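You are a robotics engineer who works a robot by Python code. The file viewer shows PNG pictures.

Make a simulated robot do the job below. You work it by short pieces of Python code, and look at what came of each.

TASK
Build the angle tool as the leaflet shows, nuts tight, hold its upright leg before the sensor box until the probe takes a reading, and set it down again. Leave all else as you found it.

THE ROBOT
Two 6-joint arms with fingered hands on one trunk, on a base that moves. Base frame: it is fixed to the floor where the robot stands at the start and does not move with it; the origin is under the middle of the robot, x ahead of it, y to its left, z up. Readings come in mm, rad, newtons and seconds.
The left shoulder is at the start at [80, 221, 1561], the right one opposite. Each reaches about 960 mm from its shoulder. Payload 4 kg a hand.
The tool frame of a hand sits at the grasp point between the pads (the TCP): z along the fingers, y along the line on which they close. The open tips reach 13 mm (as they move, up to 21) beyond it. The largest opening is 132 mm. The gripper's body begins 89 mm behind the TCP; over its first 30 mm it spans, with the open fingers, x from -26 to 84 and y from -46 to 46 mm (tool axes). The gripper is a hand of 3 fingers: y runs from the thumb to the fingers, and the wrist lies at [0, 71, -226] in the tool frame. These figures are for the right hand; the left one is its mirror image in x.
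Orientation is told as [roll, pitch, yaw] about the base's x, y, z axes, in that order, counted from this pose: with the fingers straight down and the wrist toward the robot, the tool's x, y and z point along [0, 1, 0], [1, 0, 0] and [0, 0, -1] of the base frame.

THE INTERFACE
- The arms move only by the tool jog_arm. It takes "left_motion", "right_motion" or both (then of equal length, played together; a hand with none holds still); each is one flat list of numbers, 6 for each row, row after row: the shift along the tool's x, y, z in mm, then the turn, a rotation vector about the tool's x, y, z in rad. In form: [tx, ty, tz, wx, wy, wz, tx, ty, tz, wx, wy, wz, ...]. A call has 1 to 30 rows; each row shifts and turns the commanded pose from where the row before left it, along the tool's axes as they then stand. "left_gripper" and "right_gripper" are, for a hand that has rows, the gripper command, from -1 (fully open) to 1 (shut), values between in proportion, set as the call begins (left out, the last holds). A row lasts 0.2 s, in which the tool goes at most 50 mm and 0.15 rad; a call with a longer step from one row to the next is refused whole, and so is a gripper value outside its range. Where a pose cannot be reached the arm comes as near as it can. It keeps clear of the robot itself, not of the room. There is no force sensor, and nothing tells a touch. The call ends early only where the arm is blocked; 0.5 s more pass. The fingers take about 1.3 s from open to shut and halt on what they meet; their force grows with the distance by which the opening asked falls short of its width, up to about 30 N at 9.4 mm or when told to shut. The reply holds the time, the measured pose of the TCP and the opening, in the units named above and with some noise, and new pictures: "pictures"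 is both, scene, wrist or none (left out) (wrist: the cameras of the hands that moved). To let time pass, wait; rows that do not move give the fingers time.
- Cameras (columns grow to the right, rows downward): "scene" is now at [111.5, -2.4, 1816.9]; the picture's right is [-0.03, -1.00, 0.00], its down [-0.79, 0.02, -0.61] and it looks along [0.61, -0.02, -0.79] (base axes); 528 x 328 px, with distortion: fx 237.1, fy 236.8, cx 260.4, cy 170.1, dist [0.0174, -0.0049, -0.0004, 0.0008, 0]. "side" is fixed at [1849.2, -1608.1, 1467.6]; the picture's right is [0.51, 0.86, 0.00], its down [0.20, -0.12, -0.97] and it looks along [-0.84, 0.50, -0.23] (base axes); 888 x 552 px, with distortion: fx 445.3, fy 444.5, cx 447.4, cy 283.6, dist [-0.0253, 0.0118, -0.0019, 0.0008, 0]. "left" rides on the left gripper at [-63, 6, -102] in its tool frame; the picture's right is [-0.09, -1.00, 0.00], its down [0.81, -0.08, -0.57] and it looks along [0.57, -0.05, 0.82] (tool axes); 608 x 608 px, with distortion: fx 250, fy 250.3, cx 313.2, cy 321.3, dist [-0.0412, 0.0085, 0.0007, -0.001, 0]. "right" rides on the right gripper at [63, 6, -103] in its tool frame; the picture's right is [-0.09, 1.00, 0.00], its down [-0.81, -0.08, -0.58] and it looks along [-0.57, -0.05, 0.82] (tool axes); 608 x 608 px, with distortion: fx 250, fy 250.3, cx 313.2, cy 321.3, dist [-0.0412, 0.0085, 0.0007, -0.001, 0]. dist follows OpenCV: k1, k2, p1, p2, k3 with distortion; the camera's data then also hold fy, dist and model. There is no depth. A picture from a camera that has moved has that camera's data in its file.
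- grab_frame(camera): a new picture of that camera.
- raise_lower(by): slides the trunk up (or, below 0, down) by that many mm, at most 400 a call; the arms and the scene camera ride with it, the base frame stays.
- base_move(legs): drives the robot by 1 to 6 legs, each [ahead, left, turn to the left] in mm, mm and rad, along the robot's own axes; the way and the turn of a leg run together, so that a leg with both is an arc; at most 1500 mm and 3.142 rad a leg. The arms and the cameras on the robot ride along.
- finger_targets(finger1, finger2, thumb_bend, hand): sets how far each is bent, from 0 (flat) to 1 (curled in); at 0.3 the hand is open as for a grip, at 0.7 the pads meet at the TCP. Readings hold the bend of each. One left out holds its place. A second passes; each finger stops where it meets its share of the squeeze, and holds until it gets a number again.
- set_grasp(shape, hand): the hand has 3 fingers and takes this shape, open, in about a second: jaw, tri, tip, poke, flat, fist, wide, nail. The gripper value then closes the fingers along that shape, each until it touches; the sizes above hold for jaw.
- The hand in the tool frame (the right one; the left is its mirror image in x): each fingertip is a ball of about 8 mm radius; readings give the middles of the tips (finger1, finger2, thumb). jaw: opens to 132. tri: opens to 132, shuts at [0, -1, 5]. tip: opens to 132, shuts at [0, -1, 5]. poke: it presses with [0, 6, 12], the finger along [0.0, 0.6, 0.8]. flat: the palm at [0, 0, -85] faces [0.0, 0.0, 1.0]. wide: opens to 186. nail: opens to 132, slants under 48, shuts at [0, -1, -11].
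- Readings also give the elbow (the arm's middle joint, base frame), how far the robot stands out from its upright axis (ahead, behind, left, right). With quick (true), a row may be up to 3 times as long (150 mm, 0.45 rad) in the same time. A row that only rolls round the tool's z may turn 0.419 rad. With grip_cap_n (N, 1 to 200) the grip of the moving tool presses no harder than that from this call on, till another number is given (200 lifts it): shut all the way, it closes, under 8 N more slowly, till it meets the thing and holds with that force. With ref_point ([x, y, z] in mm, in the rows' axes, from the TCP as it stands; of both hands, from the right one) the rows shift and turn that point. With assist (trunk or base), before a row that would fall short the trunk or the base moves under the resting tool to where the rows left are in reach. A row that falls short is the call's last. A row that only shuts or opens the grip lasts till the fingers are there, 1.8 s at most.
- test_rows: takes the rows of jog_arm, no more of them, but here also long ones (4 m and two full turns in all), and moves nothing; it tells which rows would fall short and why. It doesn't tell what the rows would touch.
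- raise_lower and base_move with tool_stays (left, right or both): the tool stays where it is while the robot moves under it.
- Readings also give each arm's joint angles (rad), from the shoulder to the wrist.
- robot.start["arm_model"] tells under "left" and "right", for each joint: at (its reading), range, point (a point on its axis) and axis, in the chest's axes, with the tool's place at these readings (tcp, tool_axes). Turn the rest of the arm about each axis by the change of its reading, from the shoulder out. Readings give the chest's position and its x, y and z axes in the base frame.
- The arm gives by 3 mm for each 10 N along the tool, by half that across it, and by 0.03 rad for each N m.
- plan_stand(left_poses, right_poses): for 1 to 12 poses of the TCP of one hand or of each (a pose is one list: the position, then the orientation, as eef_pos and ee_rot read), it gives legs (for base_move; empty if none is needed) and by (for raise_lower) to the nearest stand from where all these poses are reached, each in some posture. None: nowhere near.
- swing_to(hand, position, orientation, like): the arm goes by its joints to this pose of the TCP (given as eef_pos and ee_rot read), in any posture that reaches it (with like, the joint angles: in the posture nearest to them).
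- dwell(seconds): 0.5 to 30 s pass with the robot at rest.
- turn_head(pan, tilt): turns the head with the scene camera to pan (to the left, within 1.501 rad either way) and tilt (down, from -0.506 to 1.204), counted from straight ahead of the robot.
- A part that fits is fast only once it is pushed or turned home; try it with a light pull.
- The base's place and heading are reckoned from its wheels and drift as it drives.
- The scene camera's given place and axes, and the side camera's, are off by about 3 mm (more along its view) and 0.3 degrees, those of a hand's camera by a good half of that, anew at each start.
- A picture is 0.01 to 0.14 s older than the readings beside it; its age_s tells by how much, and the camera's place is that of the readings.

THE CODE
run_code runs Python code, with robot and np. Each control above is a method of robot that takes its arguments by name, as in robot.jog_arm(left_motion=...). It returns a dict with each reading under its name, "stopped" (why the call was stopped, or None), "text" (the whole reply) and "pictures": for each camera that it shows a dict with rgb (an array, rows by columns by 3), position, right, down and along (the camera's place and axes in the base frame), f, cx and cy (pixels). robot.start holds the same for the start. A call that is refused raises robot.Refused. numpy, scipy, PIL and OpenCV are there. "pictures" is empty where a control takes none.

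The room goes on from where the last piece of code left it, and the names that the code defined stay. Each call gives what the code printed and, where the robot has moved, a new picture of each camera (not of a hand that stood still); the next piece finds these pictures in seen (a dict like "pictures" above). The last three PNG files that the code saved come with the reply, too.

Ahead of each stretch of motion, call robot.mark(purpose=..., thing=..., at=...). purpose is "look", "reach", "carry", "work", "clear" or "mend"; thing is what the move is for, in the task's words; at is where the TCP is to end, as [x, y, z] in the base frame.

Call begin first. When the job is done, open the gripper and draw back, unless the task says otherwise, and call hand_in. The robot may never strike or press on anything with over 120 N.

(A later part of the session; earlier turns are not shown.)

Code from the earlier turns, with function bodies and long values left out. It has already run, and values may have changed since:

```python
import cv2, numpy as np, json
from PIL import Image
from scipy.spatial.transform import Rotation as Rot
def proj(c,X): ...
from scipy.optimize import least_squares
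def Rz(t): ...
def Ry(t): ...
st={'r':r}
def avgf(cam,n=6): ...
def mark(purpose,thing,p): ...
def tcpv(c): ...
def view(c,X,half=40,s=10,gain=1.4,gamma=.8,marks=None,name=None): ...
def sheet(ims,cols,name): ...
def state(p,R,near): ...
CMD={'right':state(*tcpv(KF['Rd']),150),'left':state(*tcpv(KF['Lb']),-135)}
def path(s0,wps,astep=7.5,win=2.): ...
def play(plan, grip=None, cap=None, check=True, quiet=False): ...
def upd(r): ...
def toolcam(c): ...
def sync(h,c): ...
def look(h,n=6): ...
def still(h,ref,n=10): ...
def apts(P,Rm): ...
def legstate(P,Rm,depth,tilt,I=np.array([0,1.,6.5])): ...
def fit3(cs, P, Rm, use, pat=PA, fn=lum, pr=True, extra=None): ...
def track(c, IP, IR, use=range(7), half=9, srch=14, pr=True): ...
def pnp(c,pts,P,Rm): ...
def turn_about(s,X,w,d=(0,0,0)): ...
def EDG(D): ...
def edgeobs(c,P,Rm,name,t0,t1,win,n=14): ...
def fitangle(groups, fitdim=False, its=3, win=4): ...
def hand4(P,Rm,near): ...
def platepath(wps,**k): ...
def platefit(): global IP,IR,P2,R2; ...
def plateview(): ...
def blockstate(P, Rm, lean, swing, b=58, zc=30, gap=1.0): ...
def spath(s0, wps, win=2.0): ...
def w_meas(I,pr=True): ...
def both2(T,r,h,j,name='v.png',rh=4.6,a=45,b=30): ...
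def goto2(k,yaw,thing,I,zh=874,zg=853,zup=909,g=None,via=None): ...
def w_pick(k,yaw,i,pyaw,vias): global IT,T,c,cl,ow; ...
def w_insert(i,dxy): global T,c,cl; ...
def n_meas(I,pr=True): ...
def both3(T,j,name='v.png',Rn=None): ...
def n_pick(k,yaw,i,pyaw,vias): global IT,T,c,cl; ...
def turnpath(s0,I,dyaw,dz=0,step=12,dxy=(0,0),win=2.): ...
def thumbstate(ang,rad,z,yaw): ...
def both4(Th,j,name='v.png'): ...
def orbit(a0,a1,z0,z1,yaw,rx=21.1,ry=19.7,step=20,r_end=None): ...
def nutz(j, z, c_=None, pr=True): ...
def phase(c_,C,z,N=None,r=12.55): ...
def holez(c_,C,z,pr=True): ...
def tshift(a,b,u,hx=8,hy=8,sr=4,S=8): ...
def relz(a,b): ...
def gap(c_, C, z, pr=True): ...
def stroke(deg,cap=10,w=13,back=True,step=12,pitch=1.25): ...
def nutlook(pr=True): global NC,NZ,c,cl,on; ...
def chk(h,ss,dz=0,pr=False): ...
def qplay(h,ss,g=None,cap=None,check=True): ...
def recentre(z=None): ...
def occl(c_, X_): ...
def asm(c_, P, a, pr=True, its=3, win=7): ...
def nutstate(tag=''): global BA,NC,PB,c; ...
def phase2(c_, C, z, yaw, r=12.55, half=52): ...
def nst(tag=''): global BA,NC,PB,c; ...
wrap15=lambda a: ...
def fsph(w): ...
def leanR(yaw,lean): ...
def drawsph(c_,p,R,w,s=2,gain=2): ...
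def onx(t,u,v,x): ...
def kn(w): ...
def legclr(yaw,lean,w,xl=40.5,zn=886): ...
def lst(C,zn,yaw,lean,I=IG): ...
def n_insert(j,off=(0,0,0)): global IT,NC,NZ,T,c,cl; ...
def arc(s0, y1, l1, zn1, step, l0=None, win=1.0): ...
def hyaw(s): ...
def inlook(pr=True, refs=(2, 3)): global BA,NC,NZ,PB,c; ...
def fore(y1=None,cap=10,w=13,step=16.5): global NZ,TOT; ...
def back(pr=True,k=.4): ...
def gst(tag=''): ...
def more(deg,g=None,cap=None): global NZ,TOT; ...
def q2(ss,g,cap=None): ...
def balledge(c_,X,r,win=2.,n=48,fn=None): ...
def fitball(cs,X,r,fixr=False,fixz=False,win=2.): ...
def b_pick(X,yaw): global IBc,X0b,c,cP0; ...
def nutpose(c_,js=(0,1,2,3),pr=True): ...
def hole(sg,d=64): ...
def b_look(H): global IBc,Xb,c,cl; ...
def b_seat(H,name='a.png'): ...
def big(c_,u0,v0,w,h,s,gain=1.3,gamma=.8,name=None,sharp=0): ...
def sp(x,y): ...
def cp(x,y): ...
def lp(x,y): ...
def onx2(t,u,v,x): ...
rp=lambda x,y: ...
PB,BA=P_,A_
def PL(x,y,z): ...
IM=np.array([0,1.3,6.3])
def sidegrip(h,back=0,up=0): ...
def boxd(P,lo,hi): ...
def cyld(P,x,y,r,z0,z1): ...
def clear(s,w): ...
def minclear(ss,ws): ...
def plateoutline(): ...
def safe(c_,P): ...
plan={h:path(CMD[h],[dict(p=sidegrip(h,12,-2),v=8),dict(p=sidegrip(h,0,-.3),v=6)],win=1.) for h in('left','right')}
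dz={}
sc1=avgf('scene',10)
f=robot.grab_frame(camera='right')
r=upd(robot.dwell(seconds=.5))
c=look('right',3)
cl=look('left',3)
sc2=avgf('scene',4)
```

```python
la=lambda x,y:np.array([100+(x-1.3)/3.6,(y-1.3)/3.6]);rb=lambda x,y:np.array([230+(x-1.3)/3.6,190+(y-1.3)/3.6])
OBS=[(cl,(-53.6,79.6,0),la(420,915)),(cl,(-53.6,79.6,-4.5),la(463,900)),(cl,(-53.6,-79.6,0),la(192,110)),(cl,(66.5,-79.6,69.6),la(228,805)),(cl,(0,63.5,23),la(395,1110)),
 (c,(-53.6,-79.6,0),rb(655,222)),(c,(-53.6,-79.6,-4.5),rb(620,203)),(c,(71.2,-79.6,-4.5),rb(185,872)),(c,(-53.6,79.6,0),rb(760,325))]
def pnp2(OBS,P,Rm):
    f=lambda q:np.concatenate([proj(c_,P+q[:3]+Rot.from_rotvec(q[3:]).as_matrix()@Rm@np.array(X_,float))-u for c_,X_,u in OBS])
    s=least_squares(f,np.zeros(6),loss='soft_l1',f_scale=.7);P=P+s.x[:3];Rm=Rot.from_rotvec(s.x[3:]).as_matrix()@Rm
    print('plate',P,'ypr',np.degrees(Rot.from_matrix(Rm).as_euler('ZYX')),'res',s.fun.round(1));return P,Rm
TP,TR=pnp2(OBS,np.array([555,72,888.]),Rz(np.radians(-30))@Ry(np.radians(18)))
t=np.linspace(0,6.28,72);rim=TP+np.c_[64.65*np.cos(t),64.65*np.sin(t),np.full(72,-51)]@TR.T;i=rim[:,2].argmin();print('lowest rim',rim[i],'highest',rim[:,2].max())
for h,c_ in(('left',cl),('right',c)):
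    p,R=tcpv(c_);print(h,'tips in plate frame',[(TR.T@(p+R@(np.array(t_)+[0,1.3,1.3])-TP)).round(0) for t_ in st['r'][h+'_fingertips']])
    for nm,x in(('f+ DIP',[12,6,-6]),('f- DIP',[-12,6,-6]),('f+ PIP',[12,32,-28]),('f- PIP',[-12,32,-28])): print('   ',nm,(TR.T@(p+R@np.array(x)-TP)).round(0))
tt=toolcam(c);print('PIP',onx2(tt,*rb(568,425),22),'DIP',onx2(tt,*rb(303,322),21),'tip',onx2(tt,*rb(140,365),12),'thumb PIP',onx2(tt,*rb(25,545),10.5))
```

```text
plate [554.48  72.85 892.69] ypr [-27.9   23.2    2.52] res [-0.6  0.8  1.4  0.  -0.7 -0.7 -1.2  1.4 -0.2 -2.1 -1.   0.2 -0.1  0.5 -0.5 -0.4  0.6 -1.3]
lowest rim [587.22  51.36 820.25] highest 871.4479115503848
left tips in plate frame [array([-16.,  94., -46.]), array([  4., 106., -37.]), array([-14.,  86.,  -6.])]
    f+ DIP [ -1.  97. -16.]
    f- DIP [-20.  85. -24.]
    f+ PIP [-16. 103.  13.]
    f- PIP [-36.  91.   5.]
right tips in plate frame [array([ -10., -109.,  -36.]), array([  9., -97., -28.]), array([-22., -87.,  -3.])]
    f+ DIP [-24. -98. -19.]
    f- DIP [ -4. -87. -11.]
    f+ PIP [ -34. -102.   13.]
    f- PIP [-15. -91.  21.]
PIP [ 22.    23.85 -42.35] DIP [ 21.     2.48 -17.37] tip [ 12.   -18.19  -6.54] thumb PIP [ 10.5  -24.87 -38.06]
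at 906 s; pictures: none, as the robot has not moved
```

```python
piv=rim[i];n_=TR[:,2];ax=np.cross(n_,[0,0,1.]);ang=np.arcsin(np.linalg.norm(ax));ax/=np.linalg.norm(ax)
TH_={h:tcpv(c_)[0]+tcpv(c_)[1]@(np.array(st['r'][h+'_fingertips'][2])+[0,1.3,1.3]) for h,c_ in(('left',cl),('right',c))}
def dth(h,f): return Rot.from_rotvec(ax*ang*f).apply(TH_[h]-piv)+piv-TH_[h]
print(np.degrees(ang),[dth(h,1) for h in TH_])
C0_={h:CMD[h].copy() for h in TH_};fs=[q[0]/100 for q in path(np.zeros(6),[dict(x=82,v=11)],win=2.)]
mark('mend','angle tool',C0_['right'][:3]+dth('right',1))
play({h:[C0_[h]+np.r_[dth(h,f),0,0,0] for f in fs] for h in TH_})
c=look('right',3);cl=look('left',3)
def toolpts(P,Rm):
    t=np.linspace(0,1,24)[:,None];C_=np.array([(-53.6,-79.6,0),(66.5,-79.6,0),(66.5,79.6,0),(-53.6,79.6,0),(-53.6,-79.6,0)]);L_=np.array([(66.5,-79.6,0),(66.5,-79.6,69.6),(66.5,79.6,69.6),(66.5,79.6,0)]);a=np.linspace(0,6.28,60)
    Q=np.vstack([C_[i]+t*(C_[i+1]-C_[i]) for i in range(4)]+[L_[i]+t*(L_[i+1]-L_[i]) for i in range(3)]+[np.c_[64.65*np.cos(a),64.65*np.sin(a),np.full(60,-51)]]);return P+Q@Rm.T
Q_=Rot.from_rotvec(ax*ang*.82).as_matrix();TP1,TR1=piv+Q_@(TP-piv),Q_@TR
sheet([view(c_,tcpv(c_)[0]+[-10,0,0],half=200,s=2,gain=2,gamma=.75,marks=[safe(c_,toolpts(TP1,TR1))]) for c_ in(cl,c)],2,'a.png');
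```

```text
23.3320345683947 [array([-20.65,  14.08, -31.07]), array([-20.99,  14.31, -26.65])]
left t 909.3 cmd [558.41 162.58 845.59 -90.89 -58.99   1.47] read-cmd [ 6.54  5.79  2.71  0.61 -0.48 -1.35] w 0.0 tips [[-12.0, -18.8, -6.2], [12.2, -18.5, -5.5], [0.2, 18.7, -10.2]]
right t 909.3 cmd [483.04  23.76 849.92  89.11  58.99  -1.47] read-cmd [-6.47 -9.48  0.48  0.05  0.38  1.2 ] w 0.1 tips [[11.4, -20.0, -6.0], [-12.3, -18.8, -5.8], [-0.1, 19.3, -9.8]]
loc n 141 err [0.06 0.13] sd [0.14 0.12 0.16 0.67 0.66 0.63]
vis right [475.13  14.26 850.82] [  1.06 -59.35  88.5 ] d [-0.47 -1.1   0.58  1.9  -1.82  0.25]
loc n 140 err [0.07 0.12] sd [0.07 0.13 0.12 1.07 0.57 0.6 ]
vis left [565.18 170.58 847.65] [ -0.02 -59.48 -90.3 ] d [-0.33  0.03 -1.5   0.66 -1.2   0.31]
at 912 s; pictures: scene, right, left, side, a.png
```

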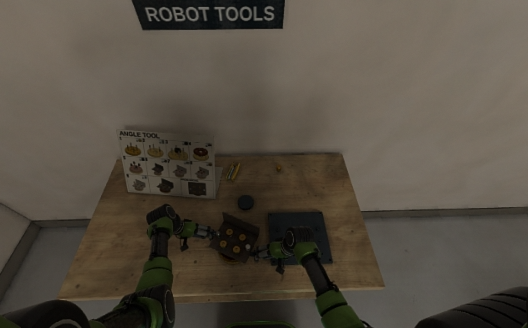

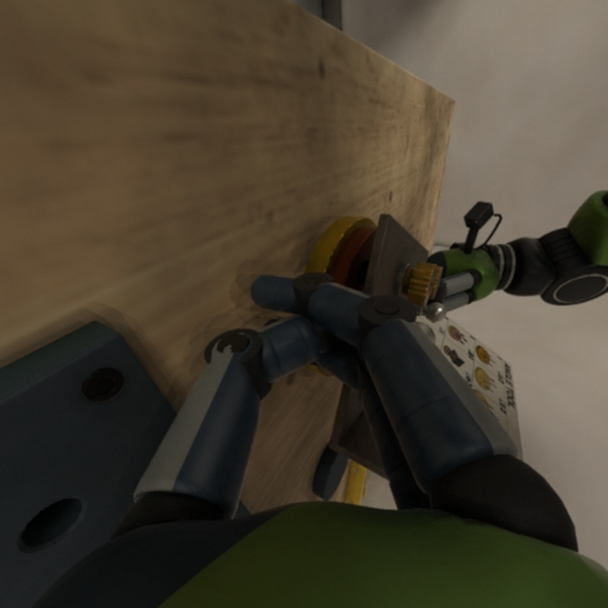

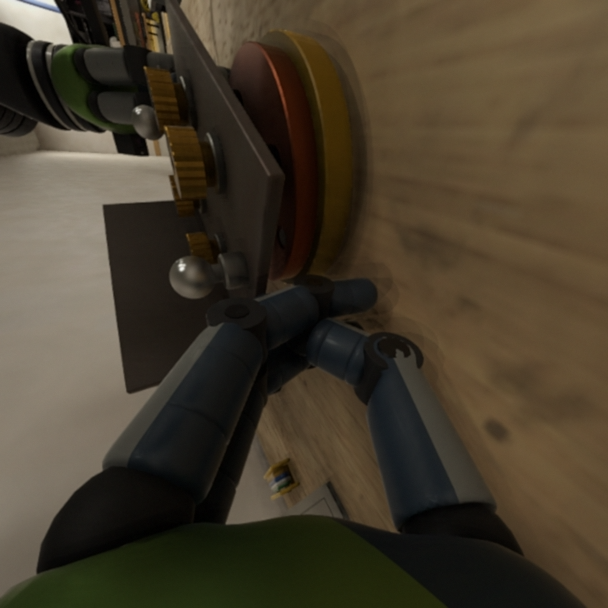

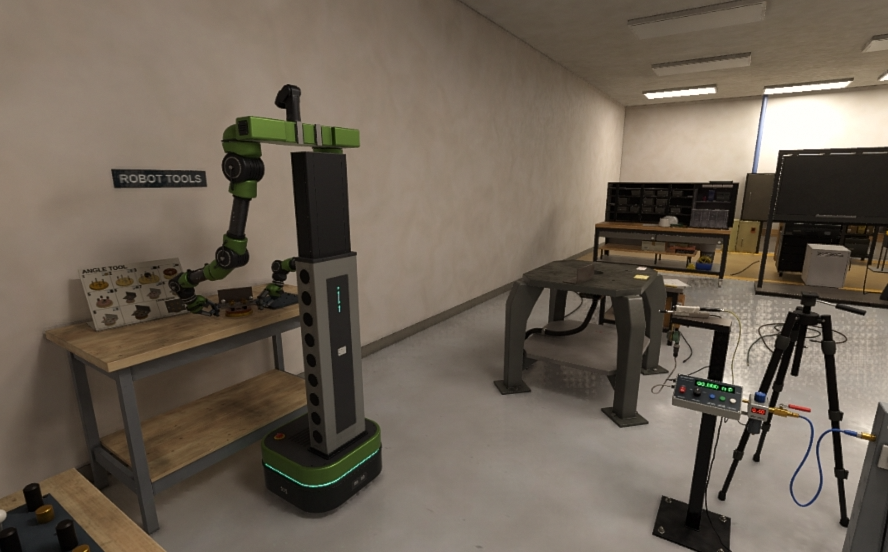

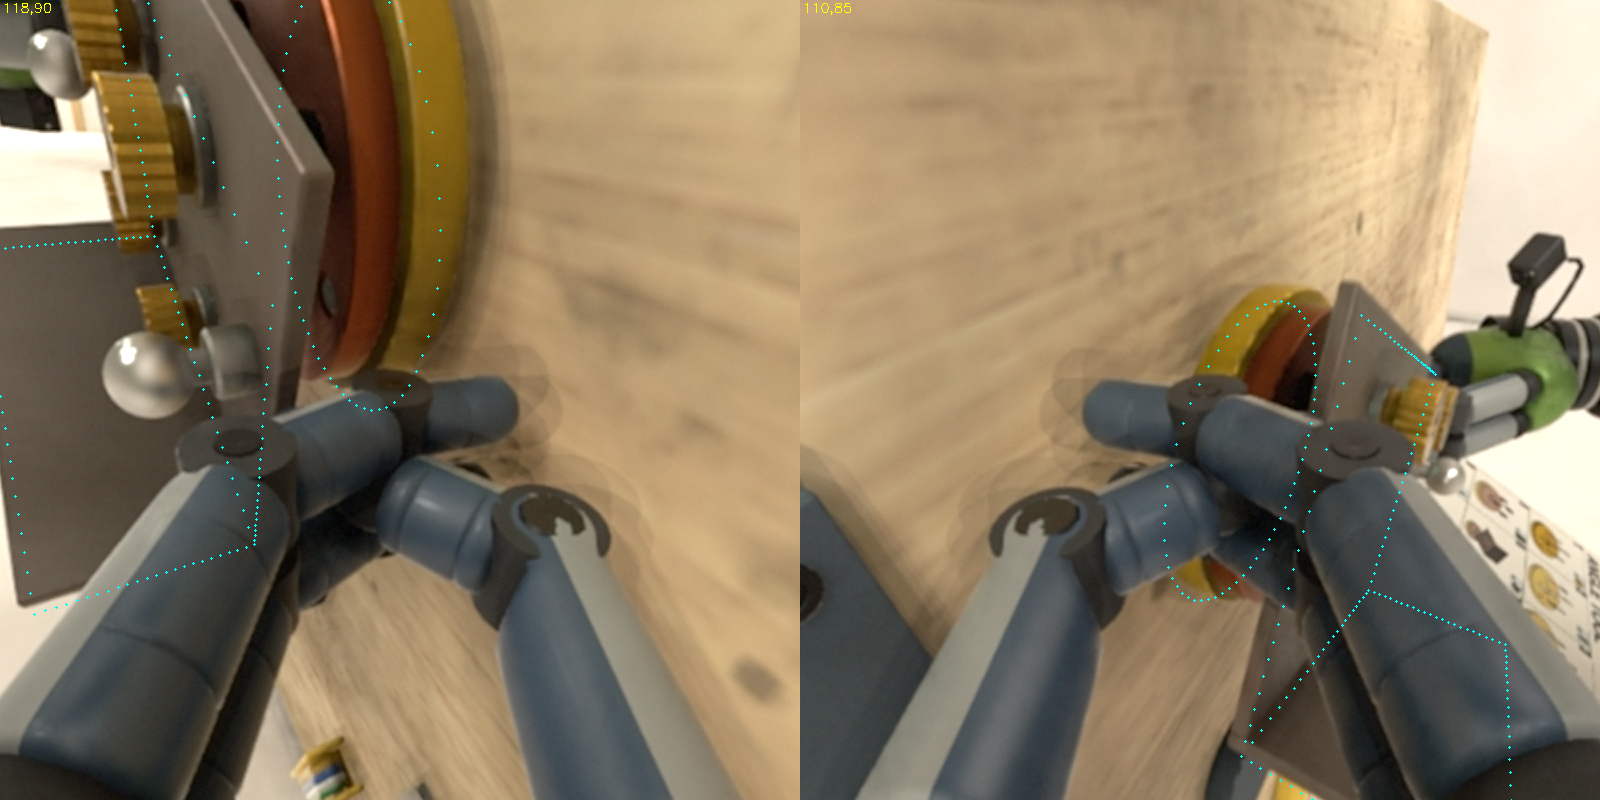

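```python
big(cl,80,0,300,420,3.6,2.2,.75,'a.png');big(c,280,190,260,320,3.6,2.2,.75,'b.png');print(proj(c,tcpv(c)[0]+[-10,0,0]))
```

```text
[310.2  284.82]
at 912 s; pictures: a.png, b.png
```

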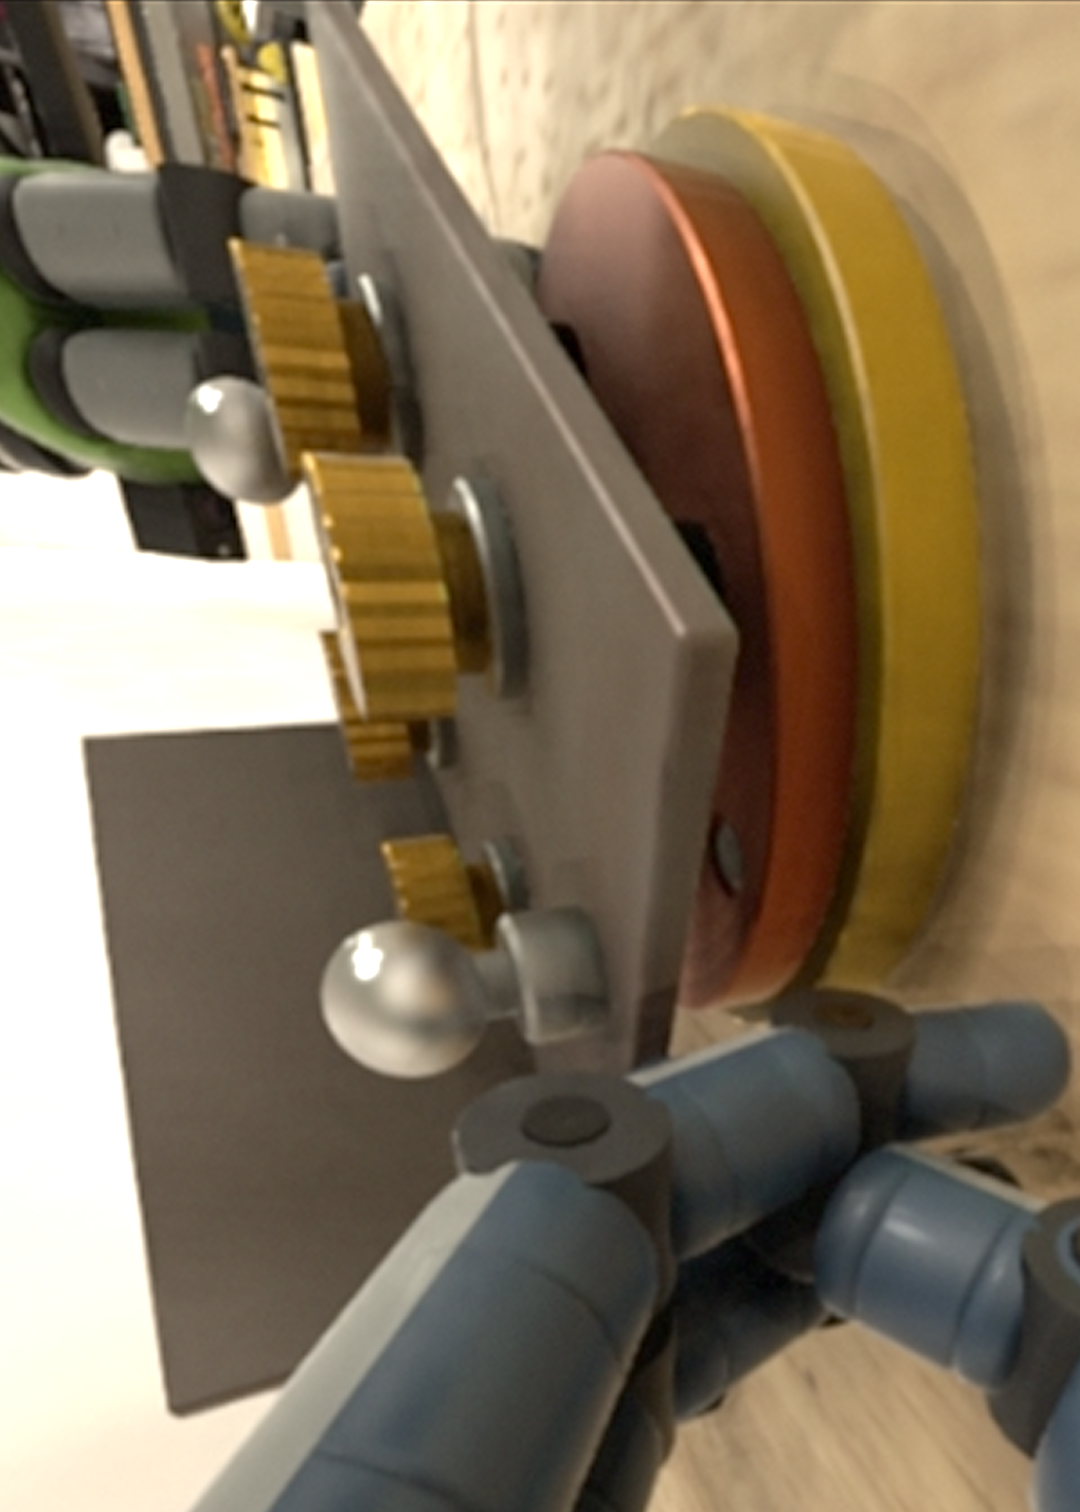

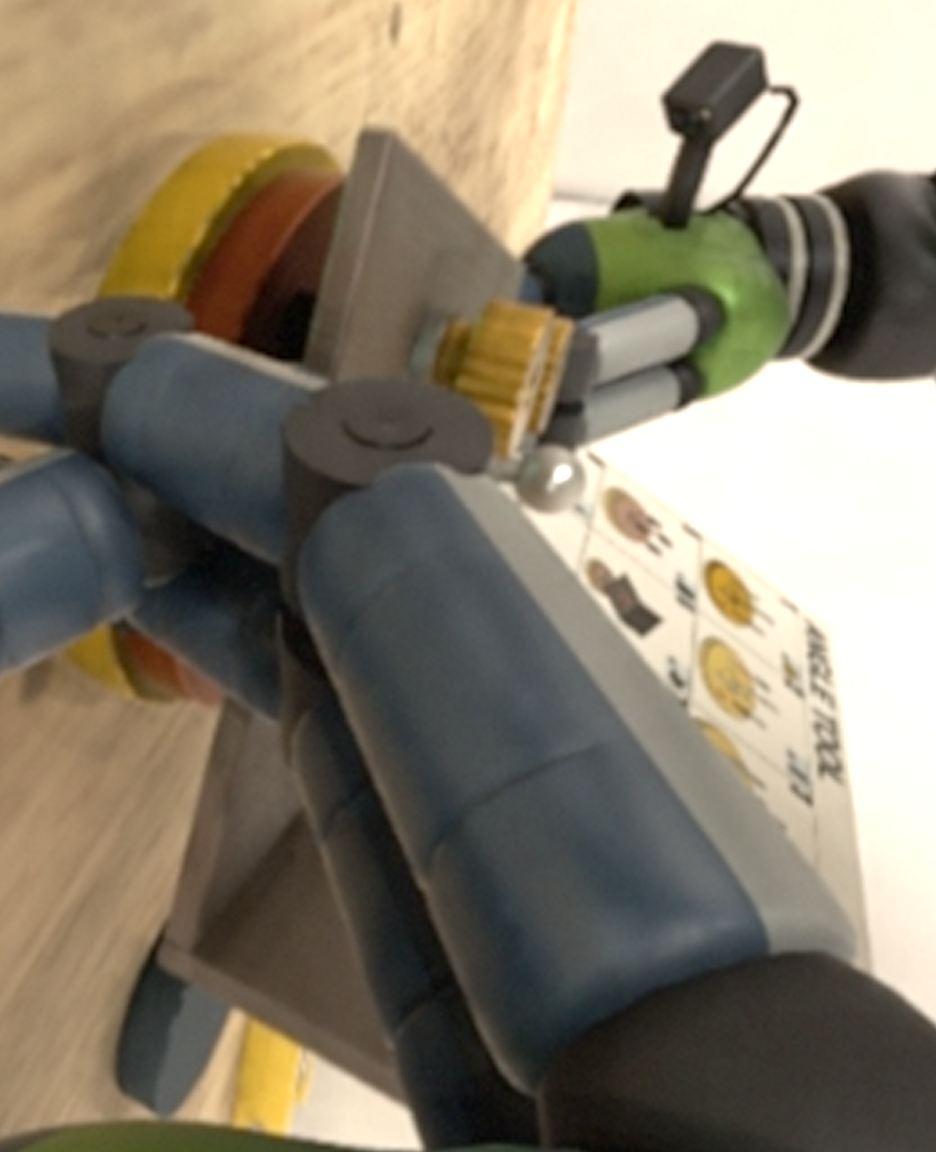

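```python
la=lambda x,y:np.array([80+(x-1.3)/3.6,(y-1.3)/3.6]);rb=lambda x,y:np.array([280+(x-1.3)/3.6,190+(y-1.3)/3.6])
OBS=[(cl,(-53.6,79.6,0),la(683,635)),(cl,(-53.6,79.6,-4.5),la(740,630)),(cl,(66.5,-79.6,69.6),la(82,738)),(cl,(71.2,79.6,69.6),la(173,1415)),(cl,(0,63.5,23),la(402,998)),(cl,(0,-63.5,23),la(245,440)),
 (c,(-53.6,-79.6,0),rb(392,130)),(c,(-53.6,-79.6,-4.5),rb(362,128)),(c,(71.2,-79.6,-4.5),rb(157,965)),(c,(0,63.5,23),rb(550,478))]
TP,TR=pnp2(OBS,TP1,TR1)
rim=TP+np.c_[64.65*np.cos(t),64.65*np.sin(t),np.full(72,-51)]@TR.T;print('rim',rim[:,2].min(),rim[:,2].max(),rim[rim[:,2].argmax()])
for h,c_ in(('left',cl),('right',c)):
    p,R=tcpv(c_);print(h,'tips in plate frame',[(TR.T@(p+R@(np.array(t_)+[0,1.3,1.3])-TP)).round(0) for t_ in st['r'][h+'_fingertips']],'lowest tip z',min((p+R@(np.array(t_)+[0,1.3,1.3]))[2]-8 for t_ in st['r'][h+'_fingertips']))
```

```text
plate [524.61  86.23 874.11] ypr [-24.69   3.08  -1.16] res [-0.3 -0.1 -1.3  0.9 -0.4  4.5  6.9  0.6  2.5 -1.5 -1.5  7.2 -1.  -1.6 -3.  -2.1  2.8  0.2  0.6 -8.1]
rim 819.4748073493197 826.9044385928408 [457.18  88.62 826.9 ]
left tips in plate frame [array([-13., 101., -38.]), array([ 10., 111., -36.]), array([ 3., 91., -3.])] lowest tip z 826.9626711437521
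right tips in plate frame [array([ -18., -102.,  -40.]), array([  3., -92., -38.]), array([-16., -83.,  -4.])] lowest tip z 829.2357202803051
at 912 s; pictures: none, as the robot has not moved
```

```python
TPa,TRa=pnp2([o for o in OBS if o[0] is cl],TP,TR);TPb,TRb=pnp2([o for o in OBS if o[0] is c],TP,TR)
cl_=look('left',2);c_=look('right',2)
print(np.abs(cl_['f32']-cl['f32']).mean(),np.abs(c_['f32']-c['f32']).mean())
sheet([view(q,tcpv(q)[0]+[-10,0,0],half=200,s=2,gain=2,gamma=.75,marks=[safe(q,toolpts(TPa,TRa))]) for q in(cl_,c_)],2,'a.png');c,cl=c_,cl_
```

```text
plate [522.41  90.79 874.09] ypr [-25.63   2.87   0.33] res [-0.1 -0.5  0.1  0.8 -0.2 -1.5  0.8  0.9 -0.8 -0.8  0.2  0.5]
plate [529.62  86.81 874.24] ypr [-27.95   3.28  -0.41] res [ 0.7  0.3 -0.8 -0.3  0.  -0.  -0.   0. ]
loc n 134 err [0.07 0.12] sd [0.08 0.14 0.13 1.05 0.6  0.6 ]
vis left [565.38 170.95 847.43] [ -0.25 -59.42 -90.15] d [-0.34  0.01 -1.5   1.07 -1.28  0.38]
loc n 122 err [0.05 0.14] sd [0.16 0.13 0.17 0.75 0.74 0.69]
vis right [474.7   13.48 849.68] [  0.98 -59.22  88.51] d [-0.04  0.37 -1.24  1.02 -0.33  1.17]
3.72969 6.0988145
at 919 s; pictures: a.png
```

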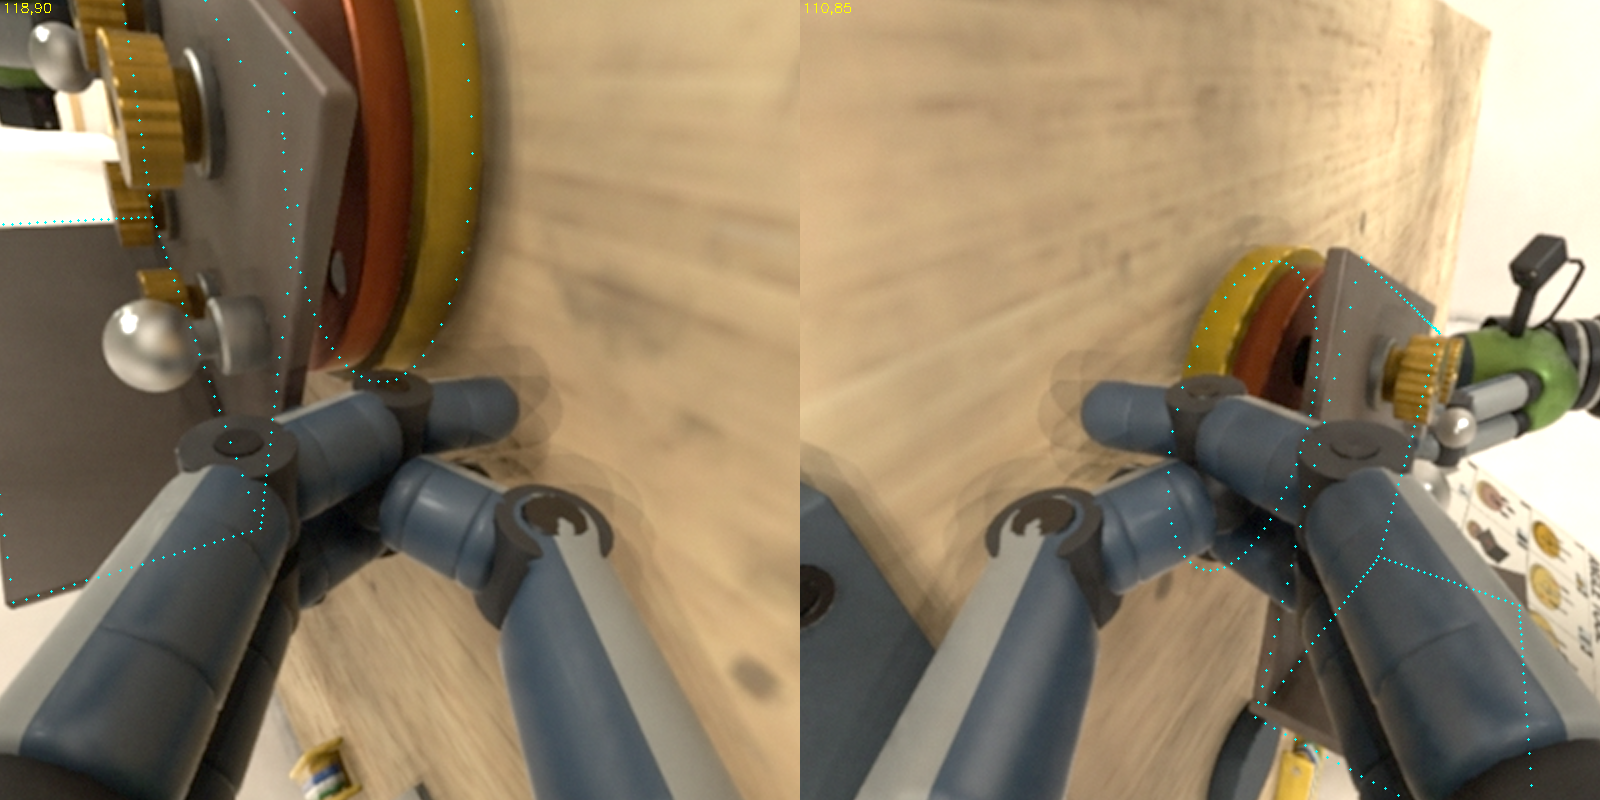

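```python
u_=np.array([.58,.81,0]);mark('mend','angle tool',CMD['right'][:3]-30*u_+[0,0,22])
play({h:path(CMD[h],[dict(d=sg*14*u_+[0,0,-.5],v=3),dict(d=sg*17*u_+[0,0,22],v=9)],win=1.5) for h,sg in(('left',1),('right',-1))})
c=look('right',3);cl=look('left',3);sc2=avgf('scene',4);big(sc2,170,185,130,100,10,2.2,.8,'c.png')
big(cl,100,0,330,420,3,2.2,.75,'a.png');big(c,230,130,330,380,3,2.2,.75,'b.png');
```

```text
left t 921.8 cmd [576.39 187.69 867.09 -90.89 -58.99   1.47] read-cmd [ 5.55  4.46  5.51  0.09 -0.55 -1.44] w 0.0 tips [[-12.0, -1.2, 2.5], [11.6, 1.2, 3.5], [0.0, 1.5, 0.7]]
right t 921.8 cmd [465.06  -1.35 871.42  89.11  58.99  -1.47] read-cmd [-1.15 -5.84  3.98  0.25  0.6   0.86] w 0.1 tips [[11.5, -8.6, 0.2], [-11.5, -9.3, -0.2], [0.5, 10.5, -2.7]]
loc n 107 err [0.05 0.13] sd [0.16 0.14 0.23 0.83 0.82 0.6 ]
vis right [461.78  -7.6  875.36] [  0.36 -59.5   88.93] d [-0.63 -1.39 -0.7   0.26  0.1  -0.27]
loc n 209 err [0.08 0.13] sd [0.09 0.16 0.15 1.36 0.55 0.59]
vis left [581.46 192.15 871.54] [  1.2  -59.37 -91.34] d [-0.25 -0.01 -2.13  1.03  0.9   0.48]
at 927 s; pictures: scene, right, left, side, c.png, a.png, b.png
```

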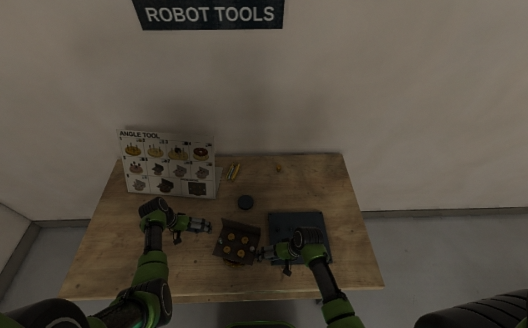

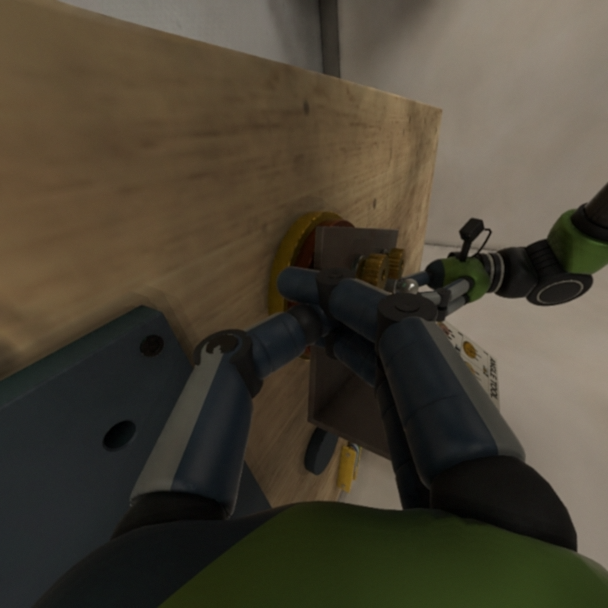

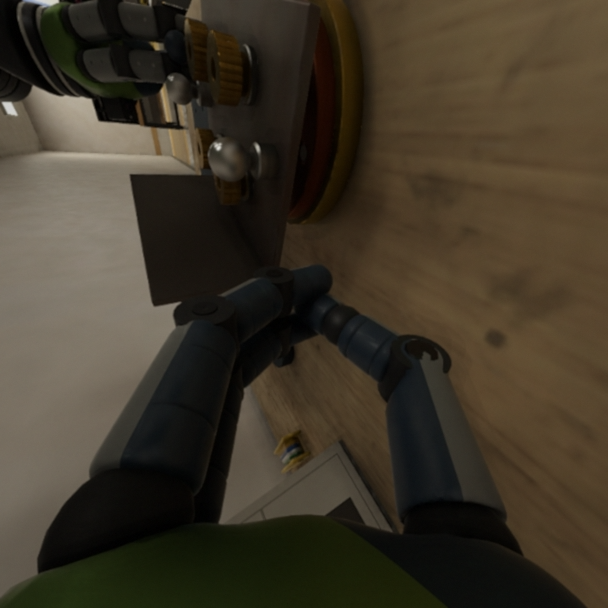

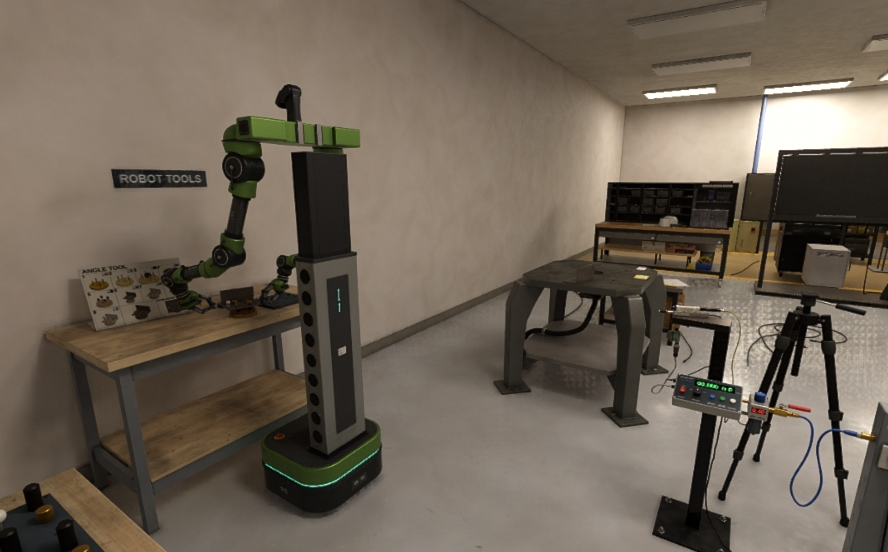

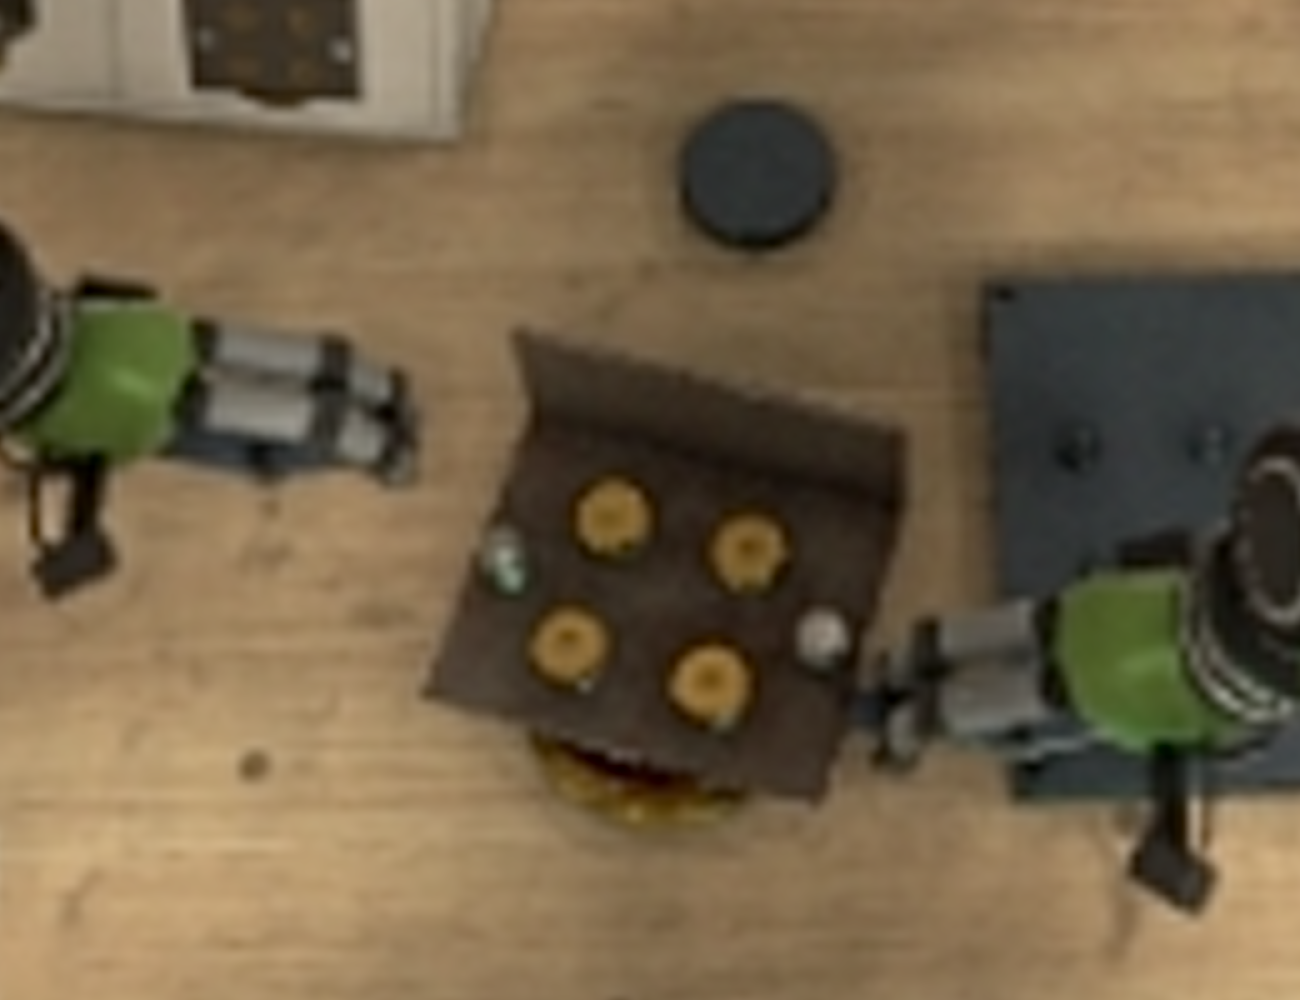

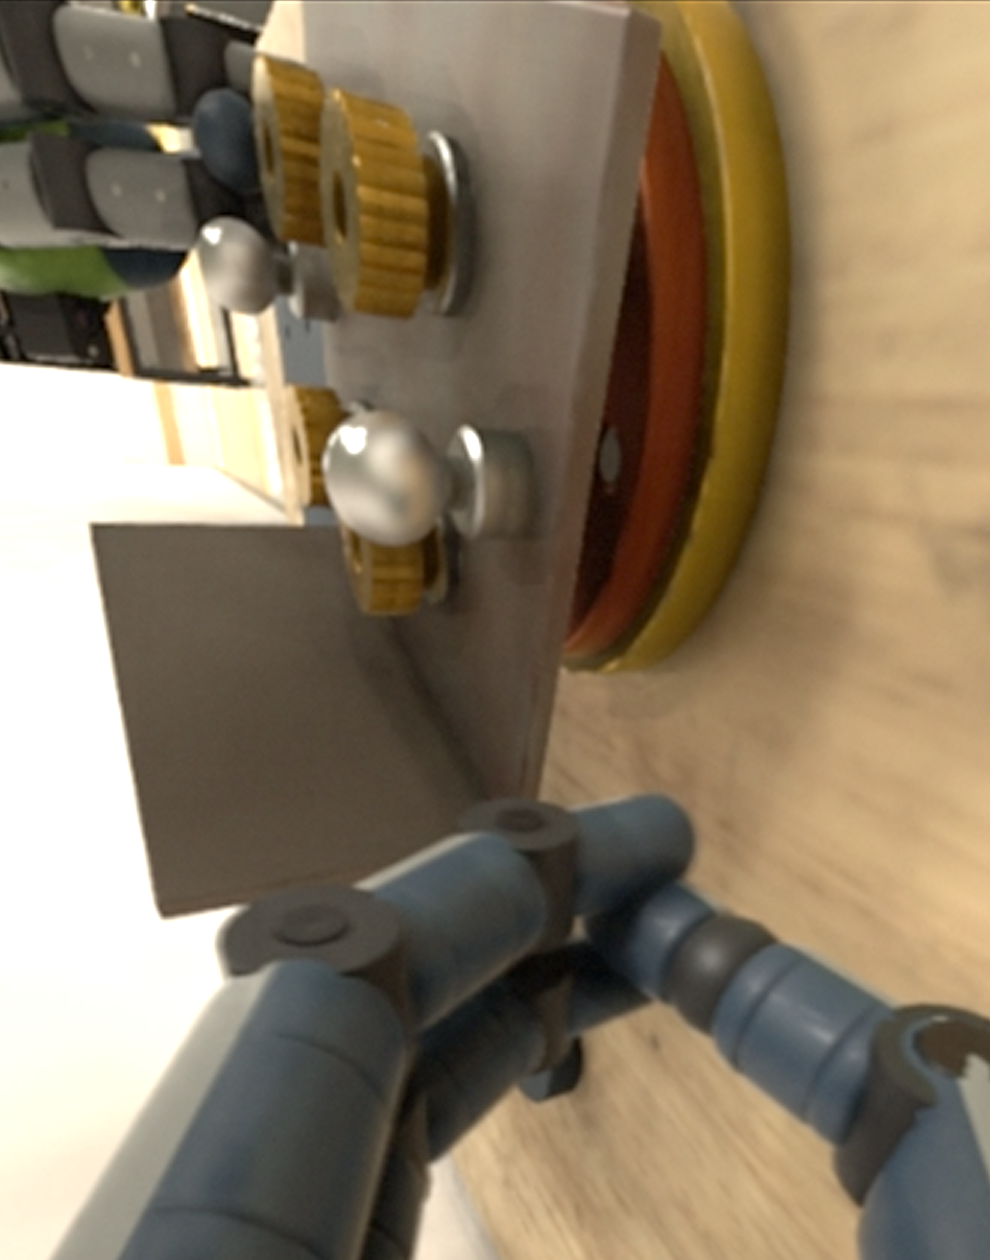

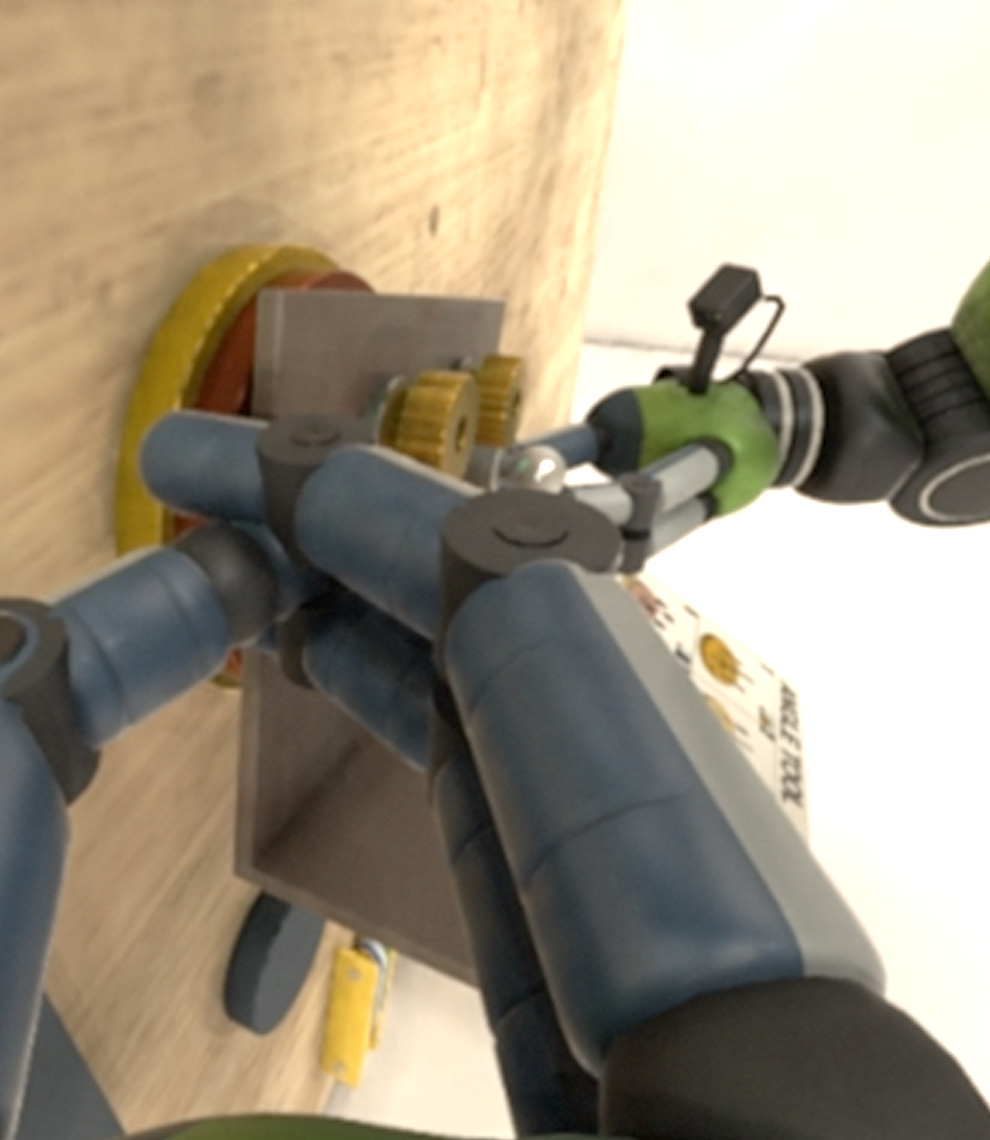

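```python
import inspect
c=still('right',c);cl=still('left',cl)
print(tcpv(c)[0],tcpv(cl)[0]);print(st['r']['text'])
big(c,0,0,608,608,2,name='r.png');big(cl,0,0,608,608,2,name='l.png')
sc=avgf('scene',6);big(sc,130,60,280,220,5,name='s.png')
```

```text
[461.78  -7.6  875.36] [581.46 192.15 871.54]
time: 921.8
left_eef_pos: [-473.7, -1542.6, 872.6]
left_ee_rot: [0.023, -1.039, 2.04]
left_grip_width: 0.0
left_shape: jaw
left_bend: [0.74, 0.74, 0.71]
left_fingertips: [[-12.0, -1.2, 2.5], [11.6, 1.2, 3.5], [0.0, 1.5, 0.7]]
left_joint angles: [0.3, 0.223, 0.0, 1.114, 0.33, -1.436, -1.939]
left_elbow: [-169.7, -1446.8, 1167.0]
right_eef_pos: [-464.9, -1311.1, 875.4]
right_ee_rot: [0.008, -1.04, -1.096]
right_grip_width: 0.1
right_shape: jaw
right_bend: [0.77, 0.77, 0.72]
right_fingertips: [[11.5, -8.6, 0.2], [-11.5, -9.3, -0.2], [0.5, 10.5, -2.7]]
right_joint angles: [-0.185, -0.154, 0.0, 1.555, 0.344, -1.347, -1.44]
right_elbow: [-281.9, -959.0, 1147.9]
left joints allow a turn about the tool's z of: [0.873, -1.047]
right joints allow a turn about the tool's z of: [4.887, -1.222]
trunk travel left (down, up): [-776.0, 64.0]
robot x, y, heading: [-118.2, -1129.6, -2.646]
stands out: [557.0, 290.0, 413.0, 304.0]
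chest position: [-122.5, -1132.3, 1523.6]
chest axes: [[-0.8799, -0.4751, -0.0021], [0.4751, -0.8799, -0.0005], [-0.0016, -0.0014, 1.0]]
head pan, tilt: [-0.031, 0.915]
at 935 s; pictures: r.png, l.png, s.png
```

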